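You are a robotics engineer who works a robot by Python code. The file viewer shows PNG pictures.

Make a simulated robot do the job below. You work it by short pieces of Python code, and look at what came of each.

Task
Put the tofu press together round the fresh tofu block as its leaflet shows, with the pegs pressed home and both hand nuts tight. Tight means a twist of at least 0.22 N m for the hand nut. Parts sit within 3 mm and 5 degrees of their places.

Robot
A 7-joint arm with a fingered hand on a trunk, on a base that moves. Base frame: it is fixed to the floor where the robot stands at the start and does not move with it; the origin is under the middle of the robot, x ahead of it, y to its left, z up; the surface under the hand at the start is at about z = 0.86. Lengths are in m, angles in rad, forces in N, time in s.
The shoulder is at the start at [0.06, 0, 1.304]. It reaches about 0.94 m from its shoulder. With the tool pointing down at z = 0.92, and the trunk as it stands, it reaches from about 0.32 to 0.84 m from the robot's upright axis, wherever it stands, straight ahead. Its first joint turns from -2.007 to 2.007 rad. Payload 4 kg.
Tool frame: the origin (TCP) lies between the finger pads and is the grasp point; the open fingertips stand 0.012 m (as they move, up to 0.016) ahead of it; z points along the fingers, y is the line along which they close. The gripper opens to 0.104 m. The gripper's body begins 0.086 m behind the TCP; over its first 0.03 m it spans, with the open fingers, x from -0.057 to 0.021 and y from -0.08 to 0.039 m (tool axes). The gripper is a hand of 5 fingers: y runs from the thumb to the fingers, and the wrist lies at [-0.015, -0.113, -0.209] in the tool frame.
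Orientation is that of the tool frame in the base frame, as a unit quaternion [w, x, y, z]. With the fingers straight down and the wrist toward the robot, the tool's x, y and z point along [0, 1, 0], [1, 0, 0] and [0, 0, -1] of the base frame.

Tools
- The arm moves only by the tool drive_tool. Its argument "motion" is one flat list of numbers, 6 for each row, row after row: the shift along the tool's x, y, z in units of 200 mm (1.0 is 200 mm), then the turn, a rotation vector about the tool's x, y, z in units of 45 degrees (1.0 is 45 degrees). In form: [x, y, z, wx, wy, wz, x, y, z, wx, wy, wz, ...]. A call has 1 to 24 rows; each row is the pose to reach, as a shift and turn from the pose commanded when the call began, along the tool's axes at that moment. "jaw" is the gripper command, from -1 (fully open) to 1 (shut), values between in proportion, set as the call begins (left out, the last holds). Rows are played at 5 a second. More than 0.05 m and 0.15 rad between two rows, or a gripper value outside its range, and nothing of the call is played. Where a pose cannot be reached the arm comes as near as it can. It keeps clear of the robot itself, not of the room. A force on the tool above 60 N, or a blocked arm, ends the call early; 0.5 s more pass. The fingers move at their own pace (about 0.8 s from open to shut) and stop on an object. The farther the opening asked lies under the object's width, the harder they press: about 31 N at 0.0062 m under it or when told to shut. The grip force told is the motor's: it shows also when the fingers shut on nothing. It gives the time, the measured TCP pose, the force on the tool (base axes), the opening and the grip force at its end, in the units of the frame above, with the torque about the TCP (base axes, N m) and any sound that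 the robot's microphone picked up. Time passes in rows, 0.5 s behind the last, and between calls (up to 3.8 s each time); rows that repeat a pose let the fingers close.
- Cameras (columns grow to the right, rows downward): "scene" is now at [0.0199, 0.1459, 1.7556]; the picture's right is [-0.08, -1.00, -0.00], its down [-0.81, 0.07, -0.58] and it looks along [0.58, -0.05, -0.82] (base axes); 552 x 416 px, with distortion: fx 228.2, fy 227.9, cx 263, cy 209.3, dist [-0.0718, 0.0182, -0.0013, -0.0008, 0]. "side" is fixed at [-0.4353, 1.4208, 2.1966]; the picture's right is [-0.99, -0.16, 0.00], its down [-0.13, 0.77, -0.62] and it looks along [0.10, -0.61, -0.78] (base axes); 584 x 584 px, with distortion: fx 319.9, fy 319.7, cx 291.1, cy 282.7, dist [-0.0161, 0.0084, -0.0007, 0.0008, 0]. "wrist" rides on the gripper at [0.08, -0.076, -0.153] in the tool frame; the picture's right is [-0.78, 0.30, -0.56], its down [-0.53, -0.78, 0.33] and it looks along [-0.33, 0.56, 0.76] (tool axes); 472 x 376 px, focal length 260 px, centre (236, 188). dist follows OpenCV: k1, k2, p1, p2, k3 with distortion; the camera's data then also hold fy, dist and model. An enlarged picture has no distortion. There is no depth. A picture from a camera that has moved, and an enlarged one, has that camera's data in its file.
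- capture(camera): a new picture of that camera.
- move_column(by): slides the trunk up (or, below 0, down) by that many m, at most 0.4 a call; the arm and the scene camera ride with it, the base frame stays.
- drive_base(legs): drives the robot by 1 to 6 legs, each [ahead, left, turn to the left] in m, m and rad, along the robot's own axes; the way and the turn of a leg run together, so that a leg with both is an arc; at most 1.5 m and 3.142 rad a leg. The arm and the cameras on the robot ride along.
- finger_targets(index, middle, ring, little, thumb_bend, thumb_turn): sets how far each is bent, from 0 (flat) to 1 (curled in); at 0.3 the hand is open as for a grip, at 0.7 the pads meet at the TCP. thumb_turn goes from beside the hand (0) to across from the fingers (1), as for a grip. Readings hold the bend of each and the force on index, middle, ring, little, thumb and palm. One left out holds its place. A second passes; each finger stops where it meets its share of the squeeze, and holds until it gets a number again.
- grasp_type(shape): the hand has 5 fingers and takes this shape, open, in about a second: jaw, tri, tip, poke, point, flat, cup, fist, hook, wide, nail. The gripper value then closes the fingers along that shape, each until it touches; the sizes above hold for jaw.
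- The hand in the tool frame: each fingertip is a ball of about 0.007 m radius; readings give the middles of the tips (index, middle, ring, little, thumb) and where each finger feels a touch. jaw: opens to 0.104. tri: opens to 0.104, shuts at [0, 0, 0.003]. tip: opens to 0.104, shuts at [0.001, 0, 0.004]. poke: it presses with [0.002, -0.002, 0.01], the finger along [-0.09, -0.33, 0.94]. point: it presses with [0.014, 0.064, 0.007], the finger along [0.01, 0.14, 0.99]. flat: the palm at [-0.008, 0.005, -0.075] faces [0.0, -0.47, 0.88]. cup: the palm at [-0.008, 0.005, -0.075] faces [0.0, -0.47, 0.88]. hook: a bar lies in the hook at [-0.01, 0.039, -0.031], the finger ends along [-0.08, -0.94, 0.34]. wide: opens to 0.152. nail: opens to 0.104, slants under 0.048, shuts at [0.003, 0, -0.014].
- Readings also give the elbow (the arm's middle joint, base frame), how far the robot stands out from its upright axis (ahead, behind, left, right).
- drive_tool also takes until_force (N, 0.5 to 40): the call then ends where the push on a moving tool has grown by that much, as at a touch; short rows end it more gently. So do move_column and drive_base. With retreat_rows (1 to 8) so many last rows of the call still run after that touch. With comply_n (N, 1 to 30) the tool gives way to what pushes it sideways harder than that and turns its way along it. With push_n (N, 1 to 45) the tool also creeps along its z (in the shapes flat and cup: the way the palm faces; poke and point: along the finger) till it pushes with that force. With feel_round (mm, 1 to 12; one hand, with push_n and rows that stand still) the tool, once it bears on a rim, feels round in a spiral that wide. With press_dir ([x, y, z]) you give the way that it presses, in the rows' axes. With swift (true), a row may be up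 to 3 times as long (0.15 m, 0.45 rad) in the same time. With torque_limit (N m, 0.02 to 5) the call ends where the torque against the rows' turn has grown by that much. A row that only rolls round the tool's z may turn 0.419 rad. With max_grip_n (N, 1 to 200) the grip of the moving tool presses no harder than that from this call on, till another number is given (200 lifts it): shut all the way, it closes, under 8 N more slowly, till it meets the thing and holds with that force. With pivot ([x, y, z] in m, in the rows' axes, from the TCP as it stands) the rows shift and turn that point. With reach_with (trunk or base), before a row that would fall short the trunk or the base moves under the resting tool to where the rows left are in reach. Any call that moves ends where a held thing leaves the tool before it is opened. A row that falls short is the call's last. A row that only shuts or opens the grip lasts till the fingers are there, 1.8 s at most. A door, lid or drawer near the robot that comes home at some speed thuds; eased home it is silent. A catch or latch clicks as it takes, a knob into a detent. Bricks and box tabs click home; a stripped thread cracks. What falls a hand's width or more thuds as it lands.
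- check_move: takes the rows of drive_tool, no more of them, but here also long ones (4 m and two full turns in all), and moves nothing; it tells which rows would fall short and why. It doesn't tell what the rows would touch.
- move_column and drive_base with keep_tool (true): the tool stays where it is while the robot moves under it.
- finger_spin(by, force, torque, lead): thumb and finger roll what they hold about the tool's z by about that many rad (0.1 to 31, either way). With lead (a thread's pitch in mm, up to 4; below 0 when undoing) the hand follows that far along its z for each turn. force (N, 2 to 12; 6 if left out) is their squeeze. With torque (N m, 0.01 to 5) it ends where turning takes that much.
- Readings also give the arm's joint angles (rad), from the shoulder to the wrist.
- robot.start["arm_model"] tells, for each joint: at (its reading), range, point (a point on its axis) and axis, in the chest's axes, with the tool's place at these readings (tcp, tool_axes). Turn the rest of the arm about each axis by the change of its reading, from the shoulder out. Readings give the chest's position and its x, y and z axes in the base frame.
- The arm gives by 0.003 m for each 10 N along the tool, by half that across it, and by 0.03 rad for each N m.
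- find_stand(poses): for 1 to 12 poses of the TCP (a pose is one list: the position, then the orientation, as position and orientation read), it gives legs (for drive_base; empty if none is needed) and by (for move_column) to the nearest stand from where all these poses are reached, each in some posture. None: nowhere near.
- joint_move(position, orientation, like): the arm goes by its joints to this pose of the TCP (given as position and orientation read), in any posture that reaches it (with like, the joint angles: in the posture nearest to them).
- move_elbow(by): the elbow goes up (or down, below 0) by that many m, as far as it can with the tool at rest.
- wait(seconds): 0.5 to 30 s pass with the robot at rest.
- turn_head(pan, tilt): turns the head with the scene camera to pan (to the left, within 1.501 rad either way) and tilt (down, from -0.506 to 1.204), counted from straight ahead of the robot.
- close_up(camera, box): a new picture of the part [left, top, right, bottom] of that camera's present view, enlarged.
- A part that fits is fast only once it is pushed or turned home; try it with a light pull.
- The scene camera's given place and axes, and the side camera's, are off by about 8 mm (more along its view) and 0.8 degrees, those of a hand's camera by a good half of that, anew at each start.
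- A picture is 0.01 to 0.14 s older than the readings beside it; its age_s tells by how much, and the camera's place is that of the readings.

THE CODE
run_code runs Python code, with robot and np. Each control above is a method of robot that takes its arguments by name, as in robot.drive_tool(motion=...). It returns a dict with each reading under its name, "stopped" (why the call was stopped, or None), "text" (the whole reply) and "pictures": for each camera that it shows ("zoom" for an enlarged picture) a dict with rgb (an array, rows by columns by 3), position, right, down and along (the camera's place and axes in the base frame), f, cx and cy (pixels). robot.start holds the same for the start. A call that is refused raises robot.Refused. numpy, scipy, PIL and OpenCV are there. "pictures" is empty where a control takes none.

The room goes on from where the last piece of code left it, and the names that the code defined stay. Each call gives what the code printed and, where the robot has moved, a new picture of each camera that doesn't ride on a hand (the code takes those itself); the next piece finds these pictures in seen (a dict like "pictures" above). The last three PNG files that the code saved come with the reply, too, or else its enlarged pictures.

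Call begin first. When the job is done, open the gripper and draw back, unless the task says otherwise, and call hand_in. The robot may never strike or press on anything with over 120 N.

Request:
begin()

```text
The code runs in /workdir/runs/start0.
t: 0.0
position: [0.3915, -0.2513, 1.0989]
orientation: [0.001, 0.707, 0.707, 0.0]
ft_force: [0.1, -0.3, 0.5]
ft_torque: [-0.03, 0.02, 0.03]
opening: 0.1036
gripper_force: 0.1
shape: jaw
bend: [0.3, 0.3, 0.3, 0.3, 0.3, 0.97]
finger forces: [0.0, 0.0, 0.0, 0.0, 0.0, 0.0]
fingertips: [[0.0059, 0.0584, 0.0026], [-0.0106, 0.0586, 0.0038], [-0.0281, 0.0585, 0.0], [-0.0434, 0.0567, -0.0189], [0.0003, -0.0583, 0.0022]]
joint angles: [0.597, 0.522, -0.332, 2.117, -1.62, -0.634, 0.942]
elbow: [0.2036, -0.0981, 1.6078]
trunk travel left (down, up): [-0.884, 0.106]
robot x, y, heading: [-0.0009, -0.0027, 0.005]
stands out: [0.468, 0.276, 0.276, 0.326]
chest position: [0.0015, -0.0003, 1.3041]
chest axes: [[1.0, 0.0, -0.001], [0.0, 1.0, 0.0002], [0.001, -0.0002, 1.0]]
head pan, tilt: [-0.084, 0.955]
at 0 s; pictures: scene, side
```

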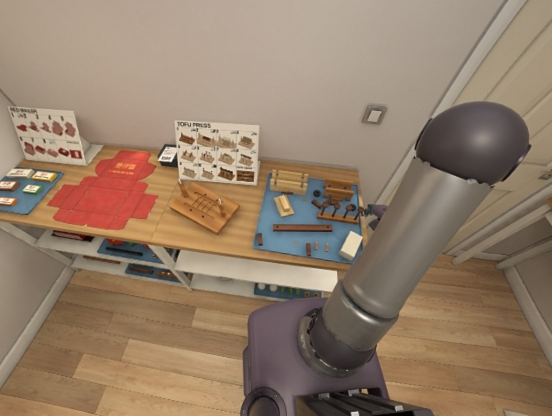

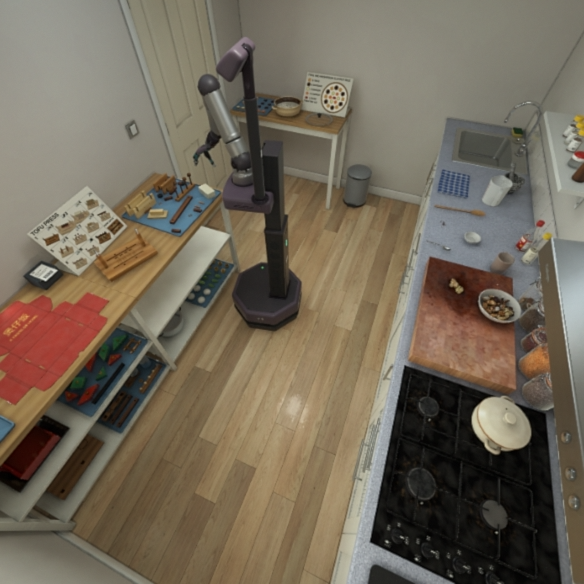

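```python
import time, json
from PIL import Image
print(robot.start.keys())
print(robot.start['arm_model'])
for k,v in robot.start['pictures'].items():
    print(k,{a:b for a,b in v.items() if a!='rgb'})
def save(p,name,scale=1):
    im=Image.fromarray(p['rgb'] if isinstance(p,dict) else p)
    if scale!=1: im=im.resize((int(im.width*scale),int(im.height*scale)),Image.LANCZOS)
    im.save(name)
r=robot.close_up(camera='scene',box=[168,112,268,192]); z1=r['pictures']['zoom']; print(r['text']); print(z1['rgb'].shape); save(z1,'a.png')
r=robot.close_up(camera='scene',box=[245,155,375,270]); z2=r['pictures']['zoom']; save(z2,'b.png')
r=robot.close_up(camera='scene',box=[160,168,250,240]); z3=r['pictures']['zoom']; save(z3,'c.png')
```

```text
dict_keys(['stopped', 'text', 't', 'position', 'orientation', 'ft_force', 'ft_torque', 'opening', 'gripper_force', 'shape', 'bend', 'finger forces', 'fingertips', 'joint angles', 'elbow', 'trunk travel left (down, up)', 'robot x, y, heading', 'stands out', 'chest position', 'chest axes', 'head pan, tilt', 'pictures', 'arm_model'])
{'at': [0.59778, 0.52273, -0.33249, 2.11691, -1.61984, -0.63338, 0.94213], 'range': [[-1.95477, 1.95477], [-0.31416, 2.70526], [-2.56563, 2.56563], [0.03491, 2.6529], [-2.86234, 2.86234], [-2.00713, 2.00713], [-3.00197, 3.00197]], 'point': [[0.0588, 0.0003, -0.0998], [0.0587, 0.0003, 0.0002], [0.102, -0.0292, 0.0912], [0.2029, -0.098, 0.3036], [0.2262, -0.1516, 0.2081], [0.2757, -0.2655, 0.0051], [0.3179, -0.2655, -0.0508]], 'axis': [[0.001, -0.0002, -1.0], [0.5627, 0.8266, 0.0004], [0.4118, -0.2807, 0.8669], [0.7659, 0.6222, -0.1623], [0.2081, -0.4787, -0.8529], [-0.6452, 0.5882, -0.4876], [0.6028, -0.0002, -0.7979]], 'slides': [False, False, False, False, False, False, False], 'tcp': [0.3895, -0.2505, -0.204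], 'tool_axes': [[0.0002, 1.0, -0.0001], [1.0, -0.0002, 0.0013], [0.0013, -0.0001, -1.0]]}
scene {'position': array([0.0199, 0.1459, 1.7556]), 'right': array([-8.290e-02, -9.966e-01, -2.000e-04]), 'down': array([-0.8135,  0.0677, -0.5777]), 'along': array([ 0.5757, -0.0477, -0.8163]), 'f': 228.2, 'cx': 263.0, 'cy': 209.3, 'fy': 227.9, 'dist': array([-0.0718,  0.0182, -0.0013, -0.0008,  0.    ]), 'model': 'radial', 'age_s': 0.075}
wrist {'position': array([ 0.3169, -0.1695,  1.2513]), 'right': array([ 0.2966, -0.7763,  0.5562]), 'down': array([-0.7778, -0.5343, -0.3309]), 'along': array([ 0.5541, -0.3345, -0.7623]), 'f': 260.2, 'cx': 236.0, 'cy': 188.0, 'age_s': 0.097}
side {'position': array([-0.4353,  1.4208,  2.1966]), 'right': array([-0.9866, -0.1629,  0.    ]), 'down': array([-0.1275,  0.7726, -0.6219]), 'along': array([ 0.1013, -0.6136, -0.7831]), 'f': 319.9, 'cx': 291.1, 'cy': 282.7, 'fy': 319.7, 'dist': array([-0.0161,  0.0084, -0.0007,  0.0008,  0.    ]), 'model': 'radial', 'age_s': 0.092}
5.07 times; it has an f, cx and cy of its own
(417, 552, 3)
at 0 s; pictures: a.png, b.png, c.png
```

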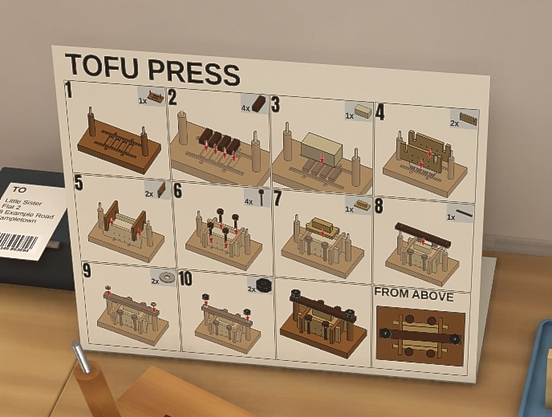

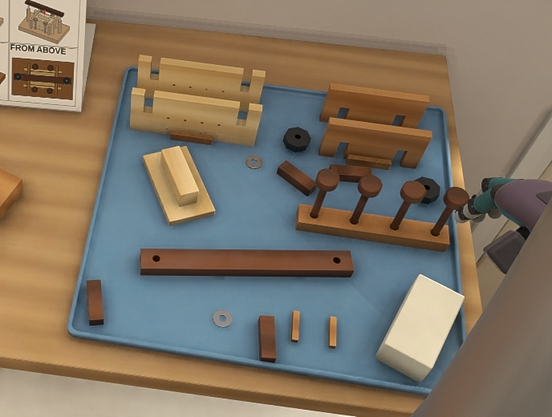

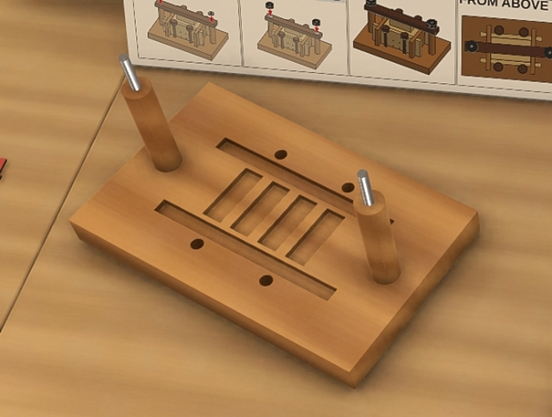

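```python
r=robot.capture(camera='wrist'); save(r['pictures']['wrist'],'a.png',1.5)
r=robot.close_up(camera='scene',box=[174,122,264,188]); z1=r['pictures']['zoom']; print(r['text']); print({a:b for a,b in z1.items() if a!='rgb'}); save(z1,'b.png',2.5)
r=robot.close_up(camera='side',box=[85,165,225,285]); save(r['pictures']['zoom'],'c.png',1.5)
```

```text
6.02 times; it has an f, cx and cy of its own
{'position': array([0.0199, 0.1459, 1.7556]), 'right': array([-8.290e-02, -9.966e-01, -2.000e-04]), 'down': array([-0.8135,  0.0677, -0.5777]), 'along': array([ 0.5757, -0.0477, -0.8163]), 'f': 1374.4, 'cx': 545.8, 'cy': 540.7, 'age_s': 0.075}
at 0 s; pictures: a.png, b.png, c.png
```

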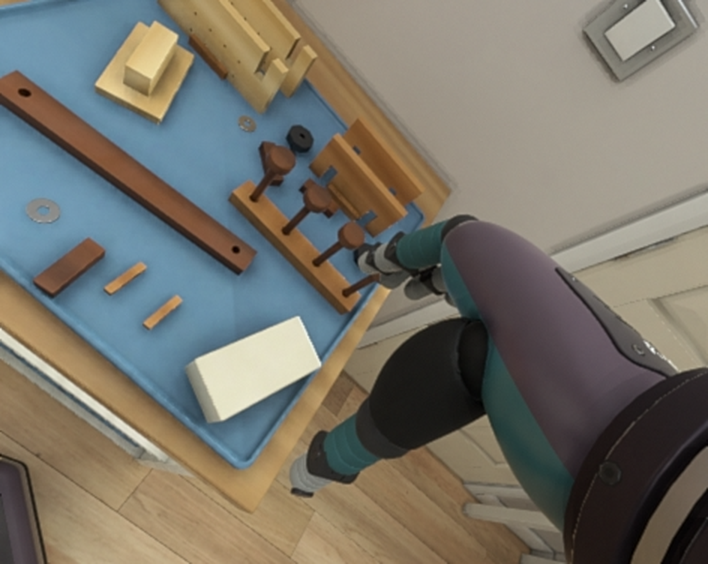

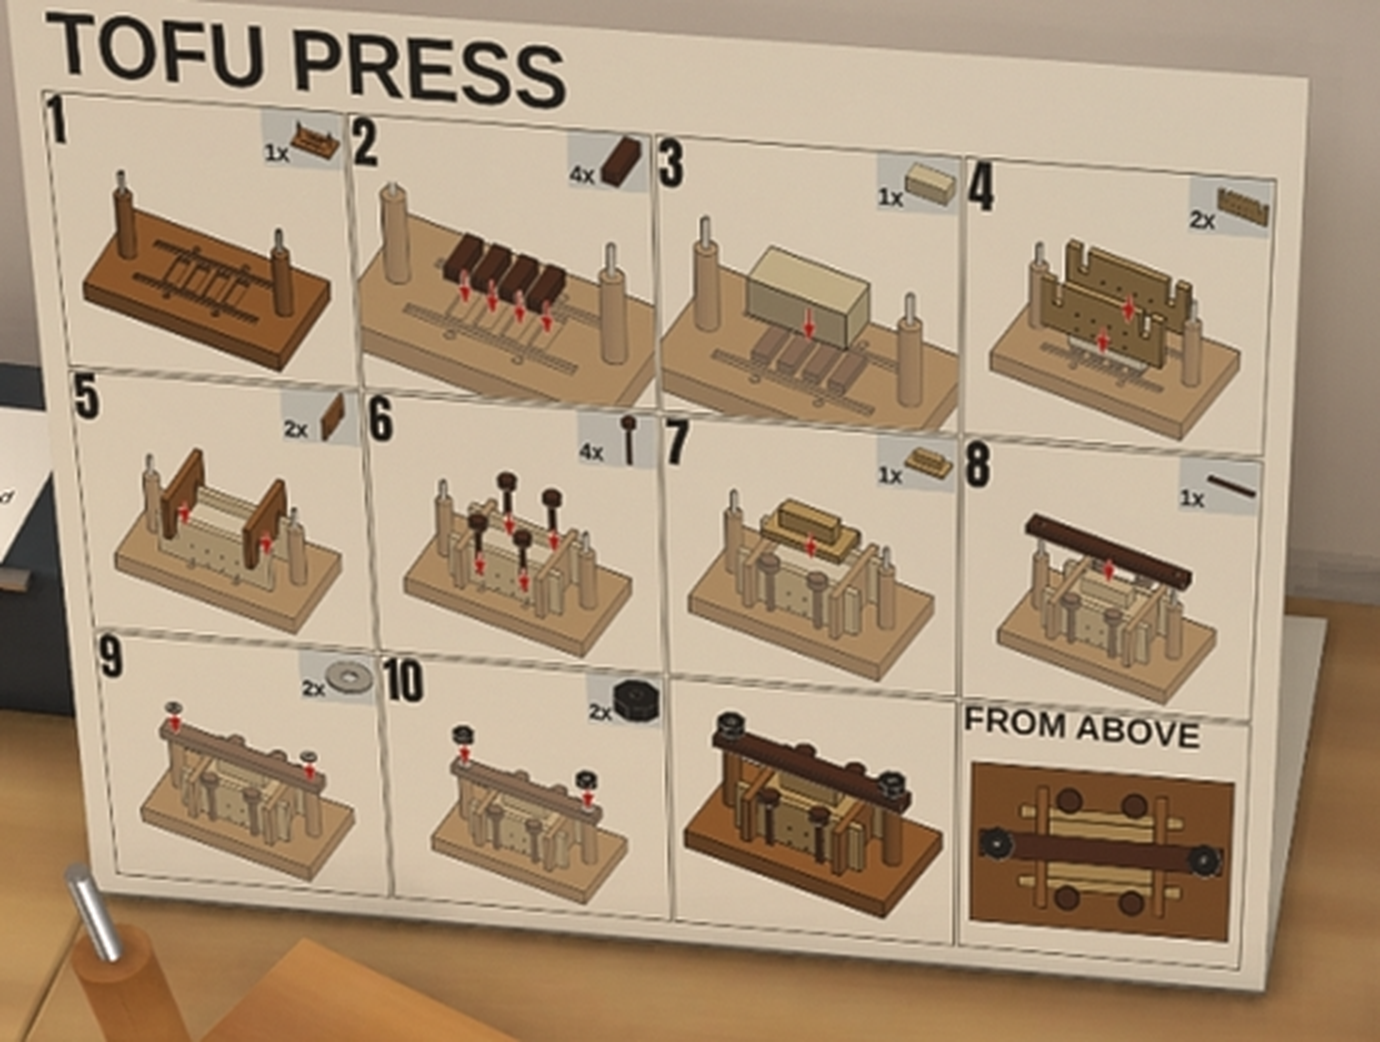

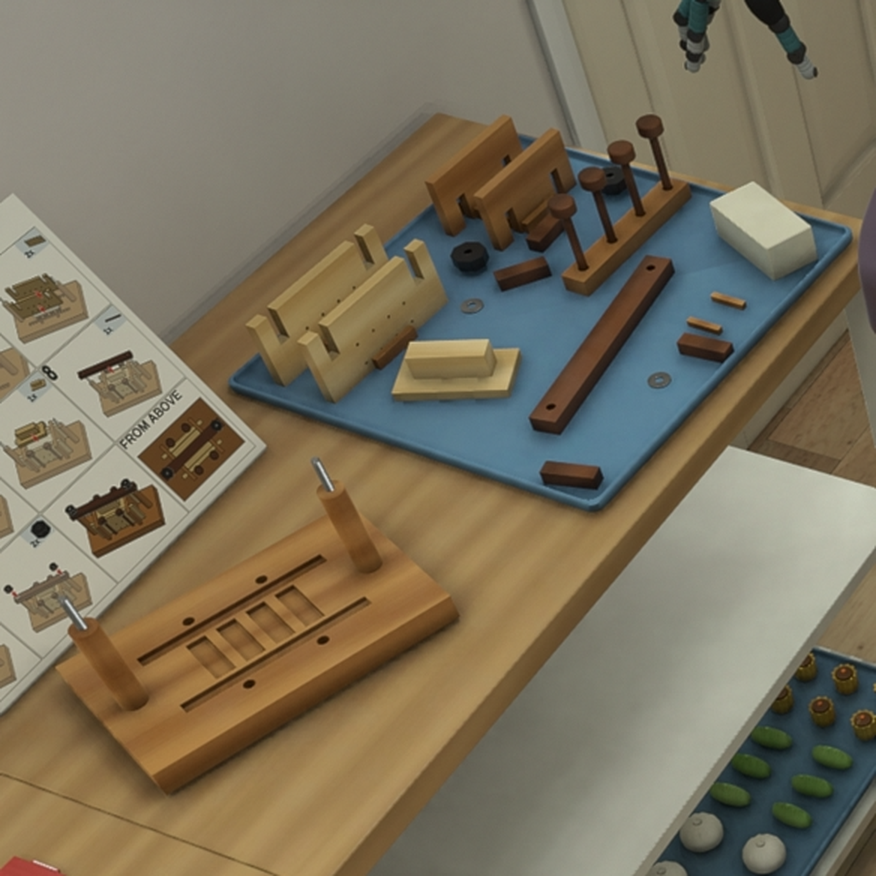

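```python
lib = r'''
import numpy as np, cv2, time, pickle, os
from PIL import Image, ImageDraw
from scipy.spatial.transform import Rotation as Rot
from scipy.optimize import least_squares
np.set_printoptions(precision=4,suppress=True,linewidth=160)
def q2R(q): return Rot.from_quat([q[1],q[2],q[3],q[0]]).as_matrix()
def R2q(R):
    q=Rot.from_matrix(R).as_quat(); return [float(q[3]),float(q[0]),float(q[1]),float(q[2])]
def rv(v): return Rot.from_rotvec(v).as_matrix()
def Rz(d): return rv([0,0,np.radians(d)])
def Rx(d): return rv([np.radians(d),0,0])
def Ry(d): return rv([0,np.radians(d),0])
R0=np.array([[0,1,0],[1,0,0],[0,0,-1.]])
def Rdown(yaw): return Rz(yaw)@R0   # yaw: heading of the tool's y (thumb -> fingers)
def save(p,name,scale=1):
    im=Image.fromarray(p['rgb'] if isinstance(p,dict) else p)
    if scale!=1: im=im.resize((int(im.width*scale),int(im.height*scale)),Image.BICUBIC)
    im.save(name)
def camR(p):
    M=np.array([p['right'],p['down'],p['along']],float).T
    U,S,V=np.linalg.svd(M); return U@V
def ray(p,u,v):
    if p.get('dist') is not None:
        K=np.array([[p['f'],0,p['cx']],[0,p.get('fy',p['f']),p['cy']],[0,0,1]])
        x,y=cv2.undistortPoints(np.array([[[u,v]]],float),K,np.array(p['dist'],float))[0,0]
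    else: x,y=(u-p['cx'])/p['f'],(v-p['cy'])/p['f']
    d=camR(p)@np.array([x,y,1]); return np.array(p['position'],float),d/np.linalg.norm(d)
def onz(p,u,v,z):
    o,d=ray(p,u,v); return o+d*(z-o[2])/d[2]
def proj(p,X):
    X=np.atleast_2d(np.array(X,float)); c=(X-p['position'])@camR(p)
    x=c[:,0]/c[:,2]; y=c[:,1]/c[:,2]
    if p.get('dist') is not None:
        k1,k2,p1,p2,k3=p['dist']; r2=x*x+y*y; s=1+k1*r2+k2*r2*r2+k3*r2**3
        x,y=x*s+2*p1*x*y+p2*(r2+2*x*x), y*s+p1*(r2+2*y*y)+2*p2*x*y
    return np.c_[p['f']*x+p['cx'],p.get('fy',p['f'])*y+p['cy']]
def tri(obs):
    A=np.zeros((3,3)); b=np.zeros(3); rs=[ray(*o) for o in obs]
    for o,d in rs:
        M=np.eye(3)-np.outer(d,d); A+=M; b+=M@o
    X=np.linalg.solve(A,b)
    return X,np.array([np.linalg.norm(np.cross(X-o,d)) for o,d in rs])
'''
open('/workdir/lib0.py','w').write(lib); exec(lib)
for n,(u,v) in dict(tray_fl=(70,335),tray_bl=(125,68),tray_br=(447,108),tofu=(420,325),beam=(245,260),slat1=(95,300),slat2=(267,338),slat3=(296,177),slat4=(350,172),w1=(222,318),w2=(254,161),n1=(296,138),n2=(427,190),lid=(178,185),pegs=(372,228)).items():
    print(n,onz(z2,u,v,0.865))
for n,(u,v) in dict(c1=(70,222),c2=(208,82),c3=(479,212),c4=(355,372),p1=(165,160),p2=(385,275)).items():
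    print(n,onz(z3,u,v,0.88))
r=robot.wait(seconds=0.5); print(r['text']); print({k:v for k,v in r.items() if k not in('text','pictures')})
```

```text
tray_fl [0.4478 0.1525 0.865 ]
tray_bl [0.8835 0.0435 0.865 ]
tray_br [ 0.7641 -0.4178  0.865 ]
tofu [ 0.4258 -0.2712  0.865 ]
beam [ 0.5338 -0.0764  0.865 ]
slat1 [0.4924 0.1189 0.865 ]
slat2 [ 0.4242 -0.0829  0.865 ]
slat3 [ 0.6586 -0.1703  0.865 ]
slat4 [ 0.6609 -0.2464  0.865 ]
w1 [ 0.455  -0.0335  0.865 ]
w2 [ 0.6908 -0.1181  0.865 ]
n1 [ 0.7266 -0.1854  0.865 ]
n2 [ 0.6222 -0.3426  0.865 ]
lid [ 0.6585 -0.0071  0.865 ]
pegs [ 0.5681 -0.2515  0.865 ]
c1 [0.6919 0.5419 0.88  ]
c2 [0.8401 0.4424 0.88  ]
c3 [0.674  0.2025 0.88  ]
c4 [0.5287 0.3012 0.88  ]
p1 [0.7522 0.4707 0.88  ]
p2 [0.6169 0.2798 0.88  ]
t: 0.5
position: [0.3916, -0.2515, 1.0994]
orientation: [0.0, 0.707, 0.707, -0.001]
ft_force: [0.3, -1.3, 0.4]
mean force: [0.0, -0.14, -0.19]
ft_torque: [-0.01, 0.01, 0.01]
opening: 0.1036
gripper_force: 0.1
shape: jaw
bend: [0.3, 0.3, 0.3, 0.3, 0.3, 0.97]
finger forces: [0.0, 0.0, 0.0, 0.1, 0.0, 0.0]
fingertips: [[0.0059, 0.0584, 0.0026], [-0.0106, 0.0586, 0.0038], [-0.0281, 0.0585, 0.0], [-0.0434, 0.0567, -0.0189], [0.0003, -0.0583, 0.0022]]
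joint angles: [0.597, 0.522, -0.333, 2.115, -1.625, -0.634, 0.948]
elbow: [0.2036, -0.0981, 1.6078]
trunk travel left (down, up): [-0.884, 0.106]
robot x, y, heading: [-0.0009, -0.0027, 0.005]
stands out: [0.468, 0.276, 0.276, 0.326]
chest position: [0.0015, -0.0003, 1.3041]
chest axes: [[1.0, 0.0, -0.001], [0.0, 1.0, 0.0002], [0.001, -0.0002, 1.0]]
head pan, tilt: [-0.084, 0.955]
{'stopped': None, 't': 0.5, 'position': [0.3916, -0.2515, 1.0994], 'orientation': [0.0, 0.707, 0.707, -0.001], 'ft_force': [0.3, -1.3, 0.4], 'mean force': [0.0, -0.14, -0.19], 'ft_torque': [-0.01, 0.01, 0.01], 'opening': 0.1036, 'gripper_force': 0.1, 'shape': 'jaw', 'bend': [0.3, 0.3, 0.3, 0.3, 0.3, 0.97], 'finger forces': [0.0, 0.0, 0.0, 0.1, 0.0, 0.0], 'fingertips': [[0.0059, 0.0584, 0.0026], [-0.0106, 0.0586, 0.0038], [-0.0281, 0.0585, 0.0], [-0.0434, 0.0567, -0.0189], [0.0003, -0.0583, 0.0022]], 'joint angles': [0.597, 0.522, -0.333, 2.115, -1.625, -0.634, 0.948], 'elbow': [0.2036, -0.0981, 1.6078], 'trunk travel left (down, up)': [-0.884, 0.106], 'robot x, y, heading': [-0.0009, -0.0027, 0.005], 'stands out': [0.468, 0.276, 0.276, 0.326], 'chest position': [0.0015, -0.0003, 1.3041], 'chest axes': [[1.0, 0.0, -0.001], [0.0, 1.0, 0.0002], [0.001, -0.0002, 1.0]], 'head pan, tilt': [-0.084, 0.955]}
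at 1 s; pictures: scene, side
```

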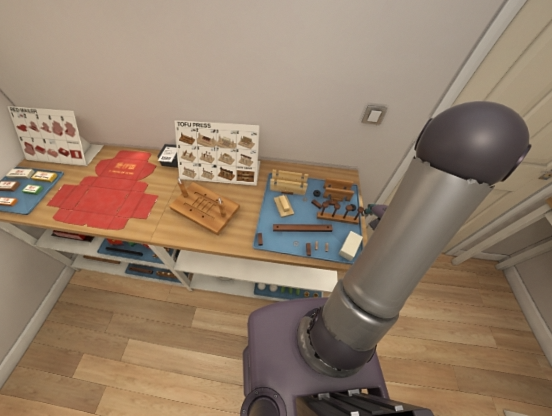

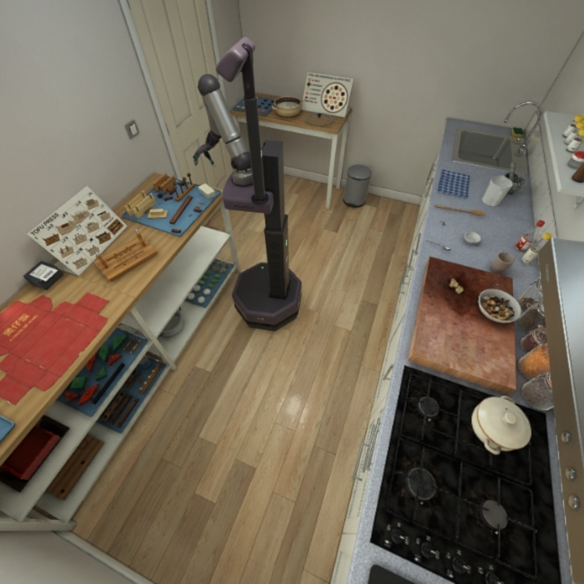

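```python
lib1 = r'''
AM=robot.start['arm_model']
_at=np.array(AM['at']); _pt=np.array(AM['point']); _ax=np.array(AM['axis']); _ax/=np.linalg.norm(_ax,axis=1)[:,None]
_rng=np.array(AM['range']); _tcp=np.array(AM['tcp']); _U,_S,_V=np.linalg.svd(np.array(AM['tool_axes']).T); _tR=_U@_V
def fk(q,full=False):
    R=np.eye(3); t=np.zeros(3); P=[];A=[]
    for i in range(7):
        P.append(R@_pt[i]+t); A.append(R@_ax[i])
        Ri=cv2.Rodrigues(_ax[i]*(q[i]-_at[i]))[0]; ti=_pt[i]-Ri@_pt[i]
        t=R@ti+t; R=R@Ri
    if full: return R@_tcp+t,R@_tR,np.array(P),np.array(A)
    return R@_tcp+t,R@_tR
def ik(p,R,q0,it=60,center=0.15):
    q=np.array(q0,float); mid=_rng.mean(1); half=(_rng[:,1]-_rng[:,0])/2
    for k in range(it):
        pp,RR,P,A=fk(q,True)
        e=np.r_[p-pp,0.3*cv2.Rodrigues(R@RR.T)[0].ravel()]
        J=np.r_[np.cross(A,pp-P).T,0.3*A.T]
        Ji=J.T@np.linalg.inv(J@J.T+1e-4*np.eye(6))
        g=-((q-mid)/half)**3
        dq=Ji@e+(center if k<it-10 else 0)*(np.eye(7)-Ji@J)@g
        n=np.abs(dq).max()
        if n>0.3: dq*=0.3/n
        q=np.clip(q+dq,_rng[:,0],_rng[:,1])
    pp,RR=fk(q)
    return q,np.linalg.norm(np.r_[p-pp,0.3*cv2.Rodrigues(R@RR.T)[0].ravel()]),np.min(np.minimum(q-_rng[:,0],_rng[:,1]-q))
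class St: pass
S=St(); S.last=None; S.cp=None; S.cR=None
def note(r):
    if 'position' in r: S.last=r
    return r
def pose(r=None):
    r=r or S.last; return np.array(r['position']),q2R(r['orientation'])
def yaw_of(R): return np.degrees(np.arctan2(R[1,1],R[0,1]))
def brief(r=None,tag=''):
    r=r or S.last; p,R=pose(r)
    print(tag,'p',p,'yaw %.2f'%yaw_of(R),'z',R[:,2],'F',r.get('mean force',r['ft_force']),'T',r['ft_torque'],'open',r['opening'],'gf',r['gripper_force'],'ff',r['finger forces'],'stop',r['stopped'],('sound '+str(r['sound'])) if 'sound' in r else '')
def wait(s=0.5): return note(robot.wait(seconds=s))
def rows_for(wps,p0,R0_,step=0.04,astep=0.13):
    rows=[]; pp,RR=p0,R0_
    for p,R in wps:
        p=np.array(p,float); w=Rot.from_matrix(RR.T@R).as_rotvec()
        n=max(1,int(np.ceil(max(np.linalg.norm(p-pp)/step,np.linalg.norm(w)/astep)-1e-9)))
        for i in range(1,n+1): rows.append((pp+(p-pp)*i/n,RR@rv(w*i/n)))
        pp,RR=p,R
    return rows
def rel(rows,p0,R0_):
    m=[]
    for p,R in rows:
        m+=list(R0_.T@(p-p0)/0.2)+list(Rot.from_matrix(R0_.T@R).as_rotvec()/(np.pi/4))
    return [float(x) for x in m]
def sync(r=None): S.cp,S.cR=pose(r)
def path(wps,step=0.04,astep=0.12,hold=0,**kw):
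    rows=rows_for(wps,S.cp,S.cR,step,astep); rows+= [rows[-1]]*hold
    while rows:
        ch,rows=rows[:24],rows[24:]
        r=note(robot.drive_tool(motion=rel(ch,S.cp,S.cR),**kw)); kw.pop('jaw',None)
        if r['stopped'] or any(k in kw for k in('push_n','comply_n')):
            sync(r)
            if r['stopped']: return r
        else: S.cp,S.cR=ch[-1]
    return r
def go(p=None,R=None,**kw):
    return path([(S.cp if p is None else np.array(p,float),S.cR if R is None else R)],**kw)
def chk(wps):
    rows=[(np.array(p,float),R) for p,R in wps]
    return robot.check_move(motion=rel(rows,S.cp,S.cR))['text']
'''
open('/workdir/lib1.py','w').write(lib1); exec(lib1)
note(r); sync()
print(fk(r['joint angles']))
sc=robot.start['pictures']['scene']
for uv in [(0,218),(80,231),(160,244),(250,257),(345,268),(358,168),(270,161)]:
    print(uv,onz(sc,*uv,0.86))
for i in range(3):
    r=robot.capture(camera='wrist'); print({a:b for a,b in r['pictures']['wrist'].items() if a!='rgb'}, [k for k in r])
    r=wait(); print(r['position'],r['orientation'],r['robot x, y, heading'],r['chest position'])
print(chk([([0.6,0.3,1.1],Rdown(0)),([0.685,0.375,0.92],Rdown(-35)),([0.685,0.375,0.92],Rdown(55))]))
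```

```text
(array([ 0.3899, -0.2506, -0.2034]), array([[-0.0005,  1.    ,  0.0008],
       [ 1.    ,  0.0005,  0.0007],
       [ 0.0007,  0.0008, -1.    ]]))
(0, 218) [0.7045 1.4054 0.86  ]
(80, 231) [0.5972 0.957  0.86  ]
(160, 244) [0.5021 0.5607 0.86  ]
(250, 257) [0.411  0.1683 0.86  ]
(345, 268) [ 0.3277 -0.2185  0.86  ]
(358, 168) [ 0.89  -0.461  0.86 ]
(270, 161) [0.9832 0.0261 0.86  ]
{'position': array([ 0.3179, -0.1689,  1.2525]), 'right': array([ 0.2965, -0.7774,  0.5547]), 'down': array([-0.7779, -0.5336, -0.3319]), 'along': array([ 0.554 , -0.3331, -0.763 ]), 'f': 260.2, 'cx': 236.0, 'cy': 188.0, 'age_s': 0.072} ['stopped', 'text', 'taken', 'pictures']
[0.3916, -0.2515, 1.0994] [0.0, 0.707, 0.707, -0.001] [-0.0009, -0.0027, 0.005] [0.0015, -0.0003, 1.3041]
{'position': array([ 0.3179, -0.1689,  1.2525]), 'right': array([ 0.2966, -0.7773,  0.5548]), 'down': array([-0.7778, -0.5338, -0.3319]), 'along': array([ 0.5541, -0.3331, -0.763 ]), 'f': 260.2, 'cx': 236.0, 'cy': 188.0, 'age_s': 0.081} ['stopped', 'text', 'taken', 'pictures']
[0.3916, -0.2514, 1.0994] [0.0, 0.707, 0.707, -0.001] [-0.0009, -0.0027, 0.005] [0.0015, -0.0003, 1.3041]
{'position': array([ 0.3179, -0.1689,  1.2525]), 'right': array([ 0.2966, -0.7774,  0.5547]), 'down': array([-0.7779, -0.5337, -0.3318]), 'along': array([ 0.554 , -0.333 , -0.7631]), 'f': 260.2, 'cx': 236.0, 'cy': 188.0, 'age_s': 0.089} ['stopped', 'text', 'taken', 'pictures']
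[0.3916, -0.2515, 1.0994] [0.0, 0.707, 0.707, -0.001] [-0.0009, -0.0027, 0.005] [0.0015, -0.0003, 1.3041]
every row is in reach
fingertips at the last pose, as now bent (base frame): [[0.713, 0.427, 0.918], [0.727, 0.418, 0.918], [0.741, 0.408, 0.922], [0.752, 0.398, 0.941], [0.651, 0.328, 0.919]]
at 2 s; pictures: scene, side
```

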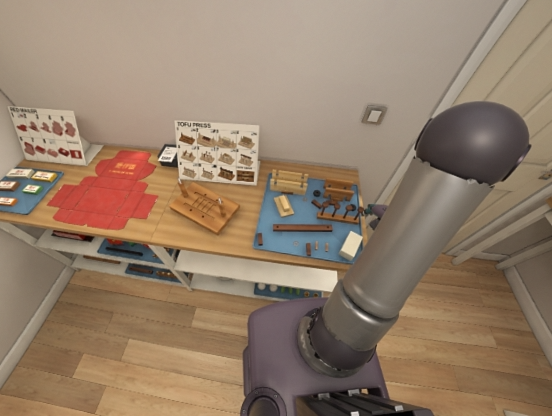

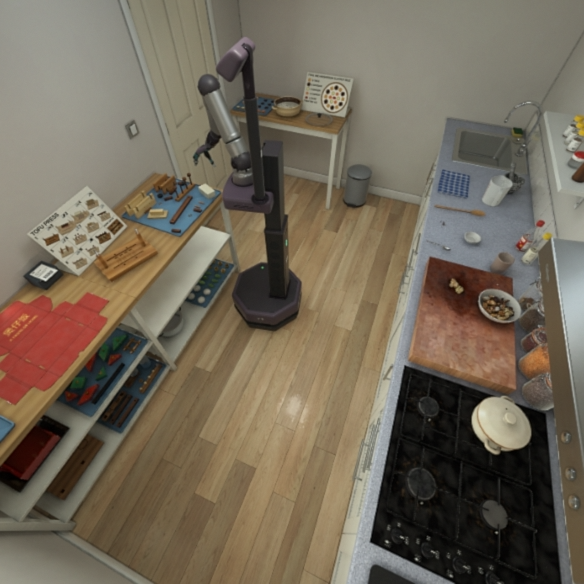

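```python
r=go([0.45,-0.15,1.15],Rdown(0)); brief()
t0=time.time()
r=note(robot.drive_base(legs=[[0.04,0.2,0.0]])); print(r['text']); sync()
print(time.time()-t0)
t0=time.time()
r=robot.close_up(camera='wrist',box=[0,0,118,94]); print(r['text'],time.time()-t0); z=r['pictures']['zoom']; print({a:b for a,b in z.items() if a!='rgb'},z['rgb'].shape)
r=robot.close_up(camera='wrist',box=[118,94,236,188]); print(r['text'],time.time()-t0); z=r['pictures']['zoom']; print({a:b for a,b in z.items() if a!='rgb'},z['rgb'].shape)
r=robot.capture(camera='wrist'); save(r['pictures']['wrist'],'a.png',1.5)
```

```text
p [ 0.4505 -0.1475  1.149 ] yaw -0.00 z [-0.0014 -0.0014 -1.    ] F [-0.1, -0.4, -0.5] T [0.0, 0.01, 0.0] open 0.1036 gf 0.0 ff [0.1, 0.0, 0.0, 0.0, 0.0, 0.0] stop None 
t: 6.1
position: [0.4884, 0.0541, 1.1486]
orientation: [-0.001, 0.708, 0.706, 0.0]
ft_force: [-0.2, 0.3, 0.2]
ft_torque: [0.03, 0.0, -0.02]
opening: 0.1036
gripper_force: 0.0
shape: jaw
bend: [0.3, 0.3, 0.3, 0.3, 0.3, 0.97]
finger forces: [0.1, 0.1, 0.0, 0.1, 0.0, 0.1]
fingertips: [[0.0059, 0.0584, 0.0026], [-0.0106, 0.0586, 0.0038], [-0.0281, 0.0585, 0.0], [-0.0434, 0.0567, -0.0189], [0.0003, -0.0583, 0.0022]]
joint angles: [0.304, 0.321, -0.258, 2.176, -1.735, -0.393, 1.342]
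elbow: [0.2022, 0.1709, 1.6346]
trunk travel left (down, up): [-0.884, 0.106]
robot x, y, heading: [0.0363, 0.2031, -0.004]
stands out: [0.526, 0.276, 0.276, 0.276]
chest position: [0.04, 0.2056, 1.3036]
chest axes: [[1.0, -0.0042, -0.001], [0.0042, 1.0, -0.0004], [0.001, 0.0004, 1.0]]
head pan, tilt: [-0.084, 0.955]
2.533245325088501
4.00 times; it has an f, cx and cy of its own 1.4981300830841064
{'position': array([0.4139, 0.1356, 1.3024]), 'right': array([ 0.2949, -0.7776,  0.5554]), 'down': array([-0.78  , -0.5316, -0.3302]), 'along': array([ 0.552 , -0.3358, -0.7632]), 'f': 1041.0, 'cx': 944.0, 'cy': 752.0, 'age_s': 0.087} (376, 472, 3)
4.00 times; it has an f, cx and cy of its own 2.6854488849639893
{'position': array([0.4139, 0.1356, 1.3024]), 'right': array([ 0.2949, -0.7776,  0.5554]), 'down': array([-0.78  , -0.5316, -0.3302]), 'along': array([ 0.552 , -0.3358, -0.7632]), 'f': 1041.0, 'cx': 472.0, 'cy': 376.0, 'age_s': 0.087} (376, 472, 3)
at 6 s; pictures: scene, side, a.png
```

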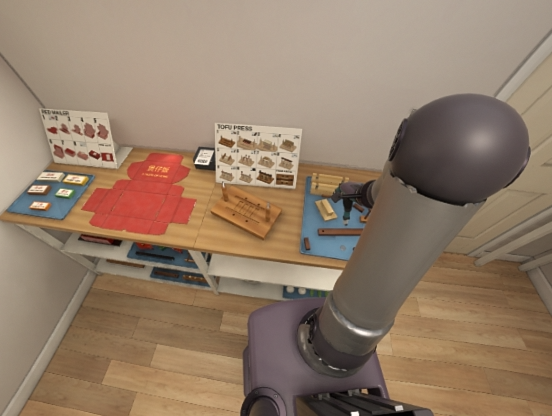

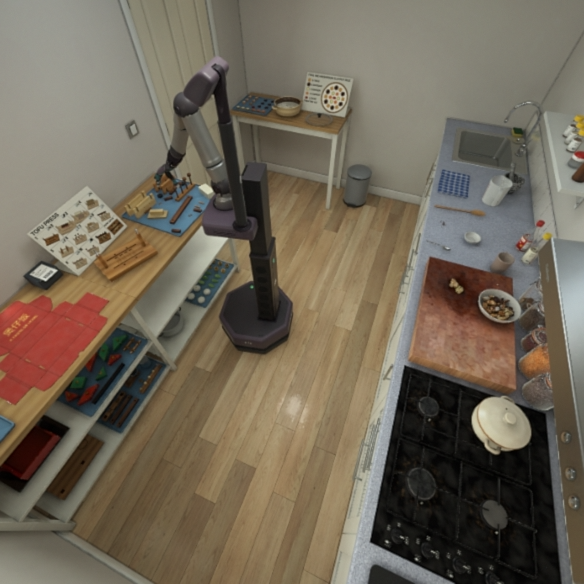

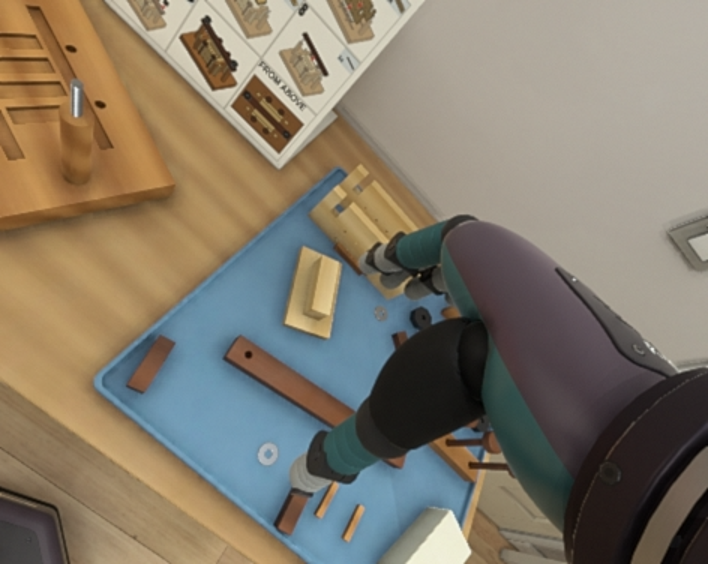

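```python
lib2 = r'''
def mosaic(cam='wrist',box=None,zoom=3):
    W,H={'wrist':(472,376),'scene':(552,416),'side':(584,584)}[cam]
    if box is None: box=[0,0,W,H]
    w,h=W/zoom,H/zoom
    nx=max(1,int(np.ceil((box[2]-box[0])/w-1e-6))); ny=max(1,int(np.ceil((box[3]-box[1])/h-1e-6)))
    x0=min(max(0,(box[0]+box[2])/2-nx*w/2),max(0,W-nx*w)); y0=min(max(0,(box[1]+box[3])/2-ny*h/2),max(0,H-ny*h))
    T=[robot.close_up(camera=cam,box=[x0+i*w,y0+j*h,min(W,x0+(i+1)*w),min(H,y0+(j+1)*h)])['pictures']['zoom'] for j in range(ny) for i in range(nx)]
    if len(T)==1: return dict(T[0])
    f=T[0]['f']; cx=max(t['cx']*f/t['f'] for t in T); cy=max(t['cy']*f/t['f'] for t in T)
    Wd=int(round(max(cx+(t['rgb'].shape[1]-t['cx'])*f/t['f'] for t in T))); Hd=int(round(max(cy+(t['rgb'].shape[0]-t['cy'])*f/t['f'] for t in T)))
    out=np.zeros((Hd,Wd,3),np.uint8); have=np.zeros((Hd,Wd),bool)
    for t in T:
        s=f/t['f']; M=np.array([[s,0,cx-s*t['cx']+0.5*s-0.5],[0,s,cy-s*t['cy']+0.5*s-0.5]])
        im=cv2.warpAffine(t['rgb'],M,(Wd,Hd),flags=cv2.INTER_LINEAR,borderMode=cv2.BORDER_REPLICATE)
        mk=cv2.warpAffine(np.ones(t['rgb'].shape[:2],np.uint8),M,(Wd,Hd),flags=cv2.INTER_NEAREST)>0
        out[mk|~have]=im[mk|~have]; have|=mk
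    p=dict(T[0]); p.update(rgb=out,f=f,cx=cx,cy=cy); return p
'''
open('/workdir/lib2.py','w').write(lib2); exec(lib2)
w=r['pictures']['wrist']; p,R=pose(S.last)
print(R.T@(w['position']-p), R.T@camR(w))
sc2=seen['scene']; print({a:b for a,b in sc2.items() if a!='rgb'})
for a,b in [((175,121),(215,122)),((260,125),(303,129)),((179,176),(215,181)),((257,186),(296,190))]:
    print(tri([(sc,*a),(sc2,*b)]), onz(sc,*a,0.86))
sd=seen['side']
print(tri([(sc,175,121),(sd,27,234)]),tri([(sc,260,125),(sd,87,186)]))
m=mosaic('wrist',zoom=3); save(m,'a.png'); print(m['f'],m['cx'],m['cy'],m['rgb'].shape)
```

```text
[ 0.0815 -0.0749 -0.1536] [[-0.7759 -0.5343 -0.3353]
 [ 0.2963 -0.778   0.554 ]
 [-0.5569  0.3305  0.762 ]]
{'position': array([0.0592, 0.3507, 1.7555]), 'right': array([-0.087 , -0.9962,  0.0005]), 'down': array([-0.8132,  0.0707, -0.5777]), 'along': array([ 0.5755, -0.0507, -0.8163]), 'f': 228.2, 'cx': 263.0, 'cy': 209.3, 'fy': 227.9, 'dist': array([-0.0718,  0.0182, -0.0013, -0.0008,  0.    ]), 'model': 'radial', 'age_s': 0.098}
(array([1.052 , 0.4973, 1.1052]), array([0.0027, 0.0027])) [1.4343 0.6285 0.86  ]
(array([0.964 , 0.0819, 1.1081]), array([0.0025, 0.0025])) [1.3319 0.0567 0.86  ]
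(array([0.9159, 0.5345, 0.846 ]), array([0.0056, 0.0056])) [0.9098 0.529  0.86  ]
(array([0.8091, 0.1122, 0.8484]), array([0.0022, 0.0022])) [0.8018 0.1123 0.86  ]
(array([1.0338, 0.4906, 1.1191]), array([0.0046, 0.0046])) (array([0.9554, 0.0821, 1.1232]), array([0.0051, 0.0051]))
780.9 708.2 564.1612250128138 (1128, 1416, 3)
at 6 s; pictures: a.png
```

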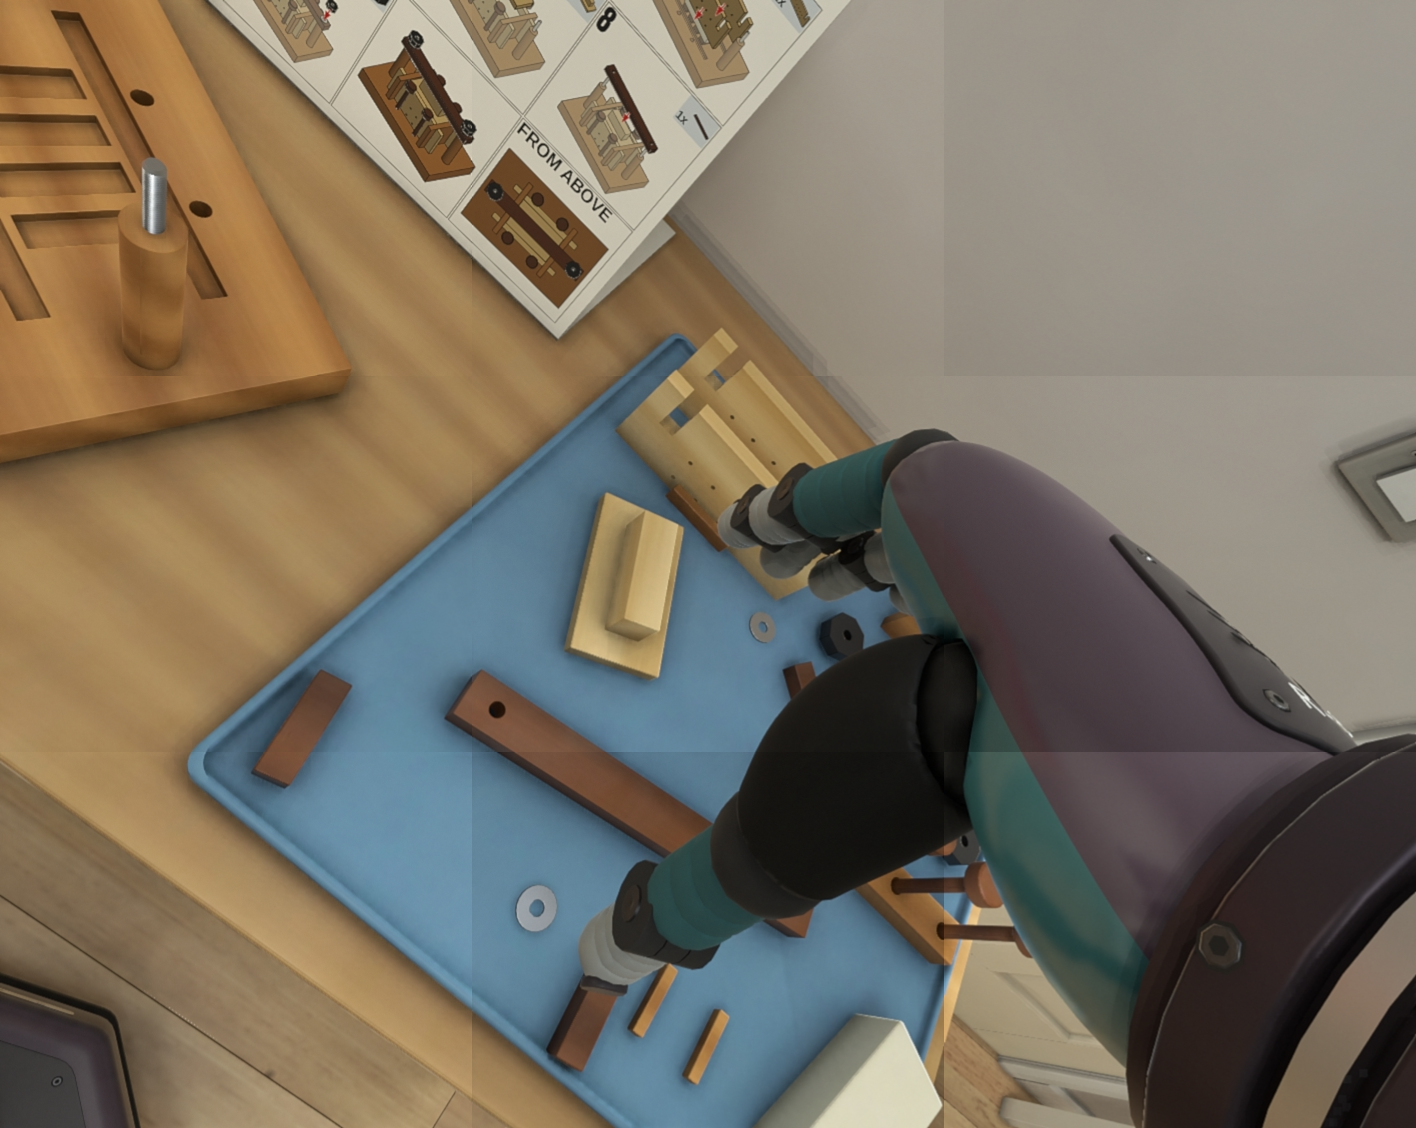

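```python
lib3 = r'''
CP=np.array([0.0815,-0.0749,-0.1536]); _U,_S,_V=np.linalg.svd(np.array([[-0.7759,-0.5343,-0.3353],[0.2963,-0.778,0.554],[-0.5569,0.3305,0.762]])); CR=_U@_V
def view_pos(target,R,dist,uv=(150,150)):
    d=np.array([(uv[0]-236)/260.2,(uv[1]-188)/260.2,1]); d/=np.linalg.norm(d)
    return np.array(target)-R@CR@d*dist-R@CP
VIEWS=[]
def shot(box=None,zoom=3,tag=''):
    m=mosaic('wrist',box,zoom); m['cx']-=0.5; m['cy']-=0.5
    m['tcp']=pose(); m['tag']=tag; m['cmd']=(S.cp.copy(),S.cR.copy()); m['q']=S.last['joint angles']; VIEWS.append(m); return m
def chest(): return np.array(S.last['chest position']),np.array(S.last['chest axes']).T
def ikw(p,R,q0=None):
    c,Rc=chest(); return ik(Rc.T@(np.array(p)-c),Rc.T@R,S.last['joint angles'] if q0 is None else q0)
'''
open('/workdir/lib3.py','w').write(lib3); exec(lib3)
PC=np.array([0.685,0.375,0.88])
cands=[]
for yaw,tx,ty in [(0,0,0),(-35,0,0),(-35,25,0),(0,30,10),(30,15,-15),(55,0,0),(85,10,10),(55,30,20),(20,-15,15),(-20,-10,-15)]:
    R=Rdown(yaw)@Rx(tx)@Ry(ty)
    p=view_pos(PC+[0.03,0,0],R,0.40,(150,160))
    q,e,mg=ikw(p,R)
    print(yaw,tx,ty,p,'cam',p+R@CP,'wrist',p+R@np.array([-0.015,-0.113,-0.209]),round(e,4),round(mg,2),q.round(2))
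    cands.append((p,R))
print(chk(cands[:5]))
```

```text
0 0 0 [0.586  0.3016 1.0704] cam [0.5111 0.3831 1.224 ] wrist [0.473  0.2866 1.2794] 0.0 0.67 [-0.54  0.68 -0.38  1.98 -0.47 -0.13  0.79]
-35 0 0 [0.5672 0.3889 1.0704] cam [0.5526 0.4986 1.224 ] wrist [0.466  0.4414 1.2794] 0.0 0.84 [-1.12  0.88 -0.72  1.79 -0.21  0.41  1.46]
-35 25 0 [0.643  0.3358 1.1071] cam [0.6873 0.4042 1.278 ] wrist [0.6229 0.3316 1.3443] 0.0894 0.0 [-0.92  1.53 -1.64  1.37 -1.63 -1.44  3.  ]
0 30 10 [0.6906 0.2696 1.0959] cam [0.7085 0.3232 1.2766] wrist [0.6944 0.2186 1.3284] 0.0 0.29 [-0.54  1.32 -1.23  1.1  -1.76 -1.35  2.71]
30 15 -15 [0.6634 0.3202 1.1094] cam [0.57   0.4031 1.2517] wrist [0.5951 0.3265 1.3374] 0.0 1.01 [-0.95  1.19 -1.25  1.5  -1.74 -0.91  1.95]
55 0 0 [0.7011 0.2272 1.0704] cam [0.5914 0.2126 1.224 ] wrist [0.6486 0.126  1.2794] 0.0 0.93 [-0.24  1.07 -0.65  1.31 -1.7  -1.08  1.24]
85 10 10 [0.8115 0.2694 1.0745] cam [0.7542 0.2293 1.2504] wrist [0.8558 0.1893 1.2943] 0.4921 0.0 [ 0.25  2.   -0.52  0.03 -2.   -2.01  2.44]
55 30 20 [0.8049 0.2695 1.0777] cam [0.7974 0.3007 1.2643] wrist [0.8737 0.2186 1.2999] 0.4802 0.0 [ 0.29  1.98 -0.66  0.03 -2.05 -2.01  3.  ]
20 -15 15 [0.5989 0.2048 1.0059] cam [0.4763 0.2017 1.1502] wrist [0.4716 0.0855 1.1679] 0.0 0.78 [ 0.36  0.97  0.06  1.87 -1.16 -0.75  0.63]
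-20 -10 -15 [0.5551 0.4102 1.0574] cam [0.5055 0.5543 1.1698] wrist [0.4305 0.4977 1.2404] 0.0 0.53 [-1.43  1.16 -0.97  1.76  0.01  0.43  1.18]
every row is in reach
fingertips at the last pose, as now bent (base frame): [[0.708, 0.352, 1.091], [0.718, 0.338, 1.094], [0.728, 0.326, 1.102], [0.736, 0.32, 1.124], [0.614, 0.291, 1.124]]
at 6 s; pictures: scene, side
```

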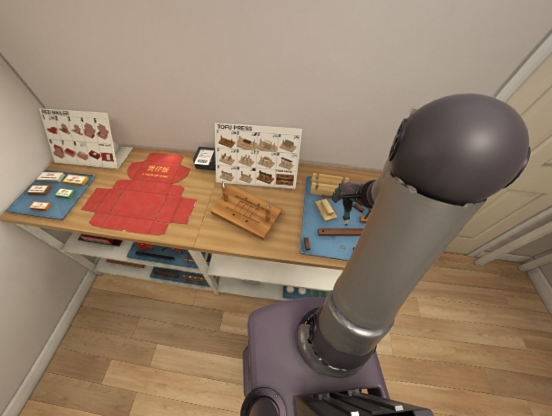

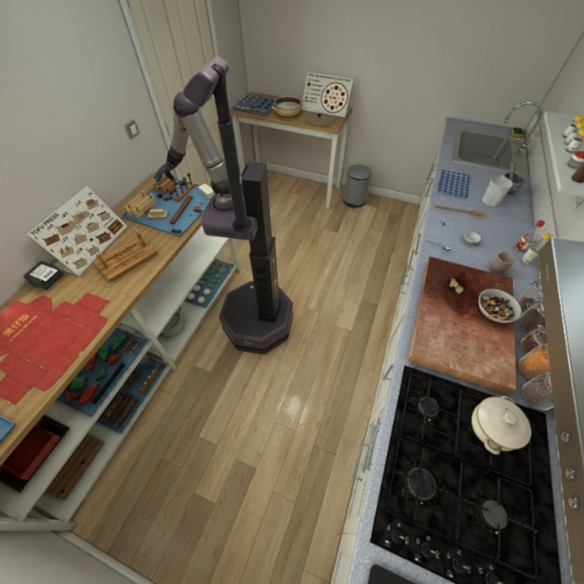

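```python
for i in [0,9,1]:
    r=go(*cands[i],hold=1); brief(); print(r['joint angles'],r['chest position'])
    m=shot(box=[0,0,314,376],zoom=3,tag='press')
save(VIEWS[0],'a.png');save(VIEWS[1],'b.png');save(VIEWS[2],'c.png')
```

```text
p [0.589  0.3032 1.0718] yaw -0.32 z [-0.0028  0.     -1.    ] F [0.4, -0.5, -0.1] T [-0.02, 0.03, 0.0] open 0.104 gf 0.1 ff [0.0, 0.1, 0.0, 0.0, 0.0, 0.1] stop None 
[-0.55, 0.679, -0.394, 1.976, -0.52, -0.113, 0.852] [0.0408, 0.2052, 1.3046]
 p [0.5565 0.4106 1.0566] yaw -19.95 z [ 0.0693 -0.3044 -0.95  ] F [0.3, 0.5, -0.2] T [0.02, -0.01, 0.05] open 0.104 gf 0.1 ff [0.0, 0.1, 0.0, 0.1, 0.1, 0.0] stop None 
[-1.41, 1.141, -0.949, 1.758, -0.056, 0.431, 1.232] [0.0408, 0.2076, 1.3034]
 p [0.5685 0.3876 1.0712] yaw -34.97 z [ 0.0018 -0.0035 -1.    ] F [-0.1, 0.5, 0.1] T [-0.01, 0.03, 0.04] open 0.104 gf 0.2 ff [0.0, 0.0, 0.1, 0.0, 0.0, 0.1] stop None 
[-1.201, 0.944, -0.846, 1.798, 0.08, 0.396, 1.222] [0.041, 0.2073, 1.3034]
at 12 s; pictures: scene, side, a.png, b.png, c.png
```

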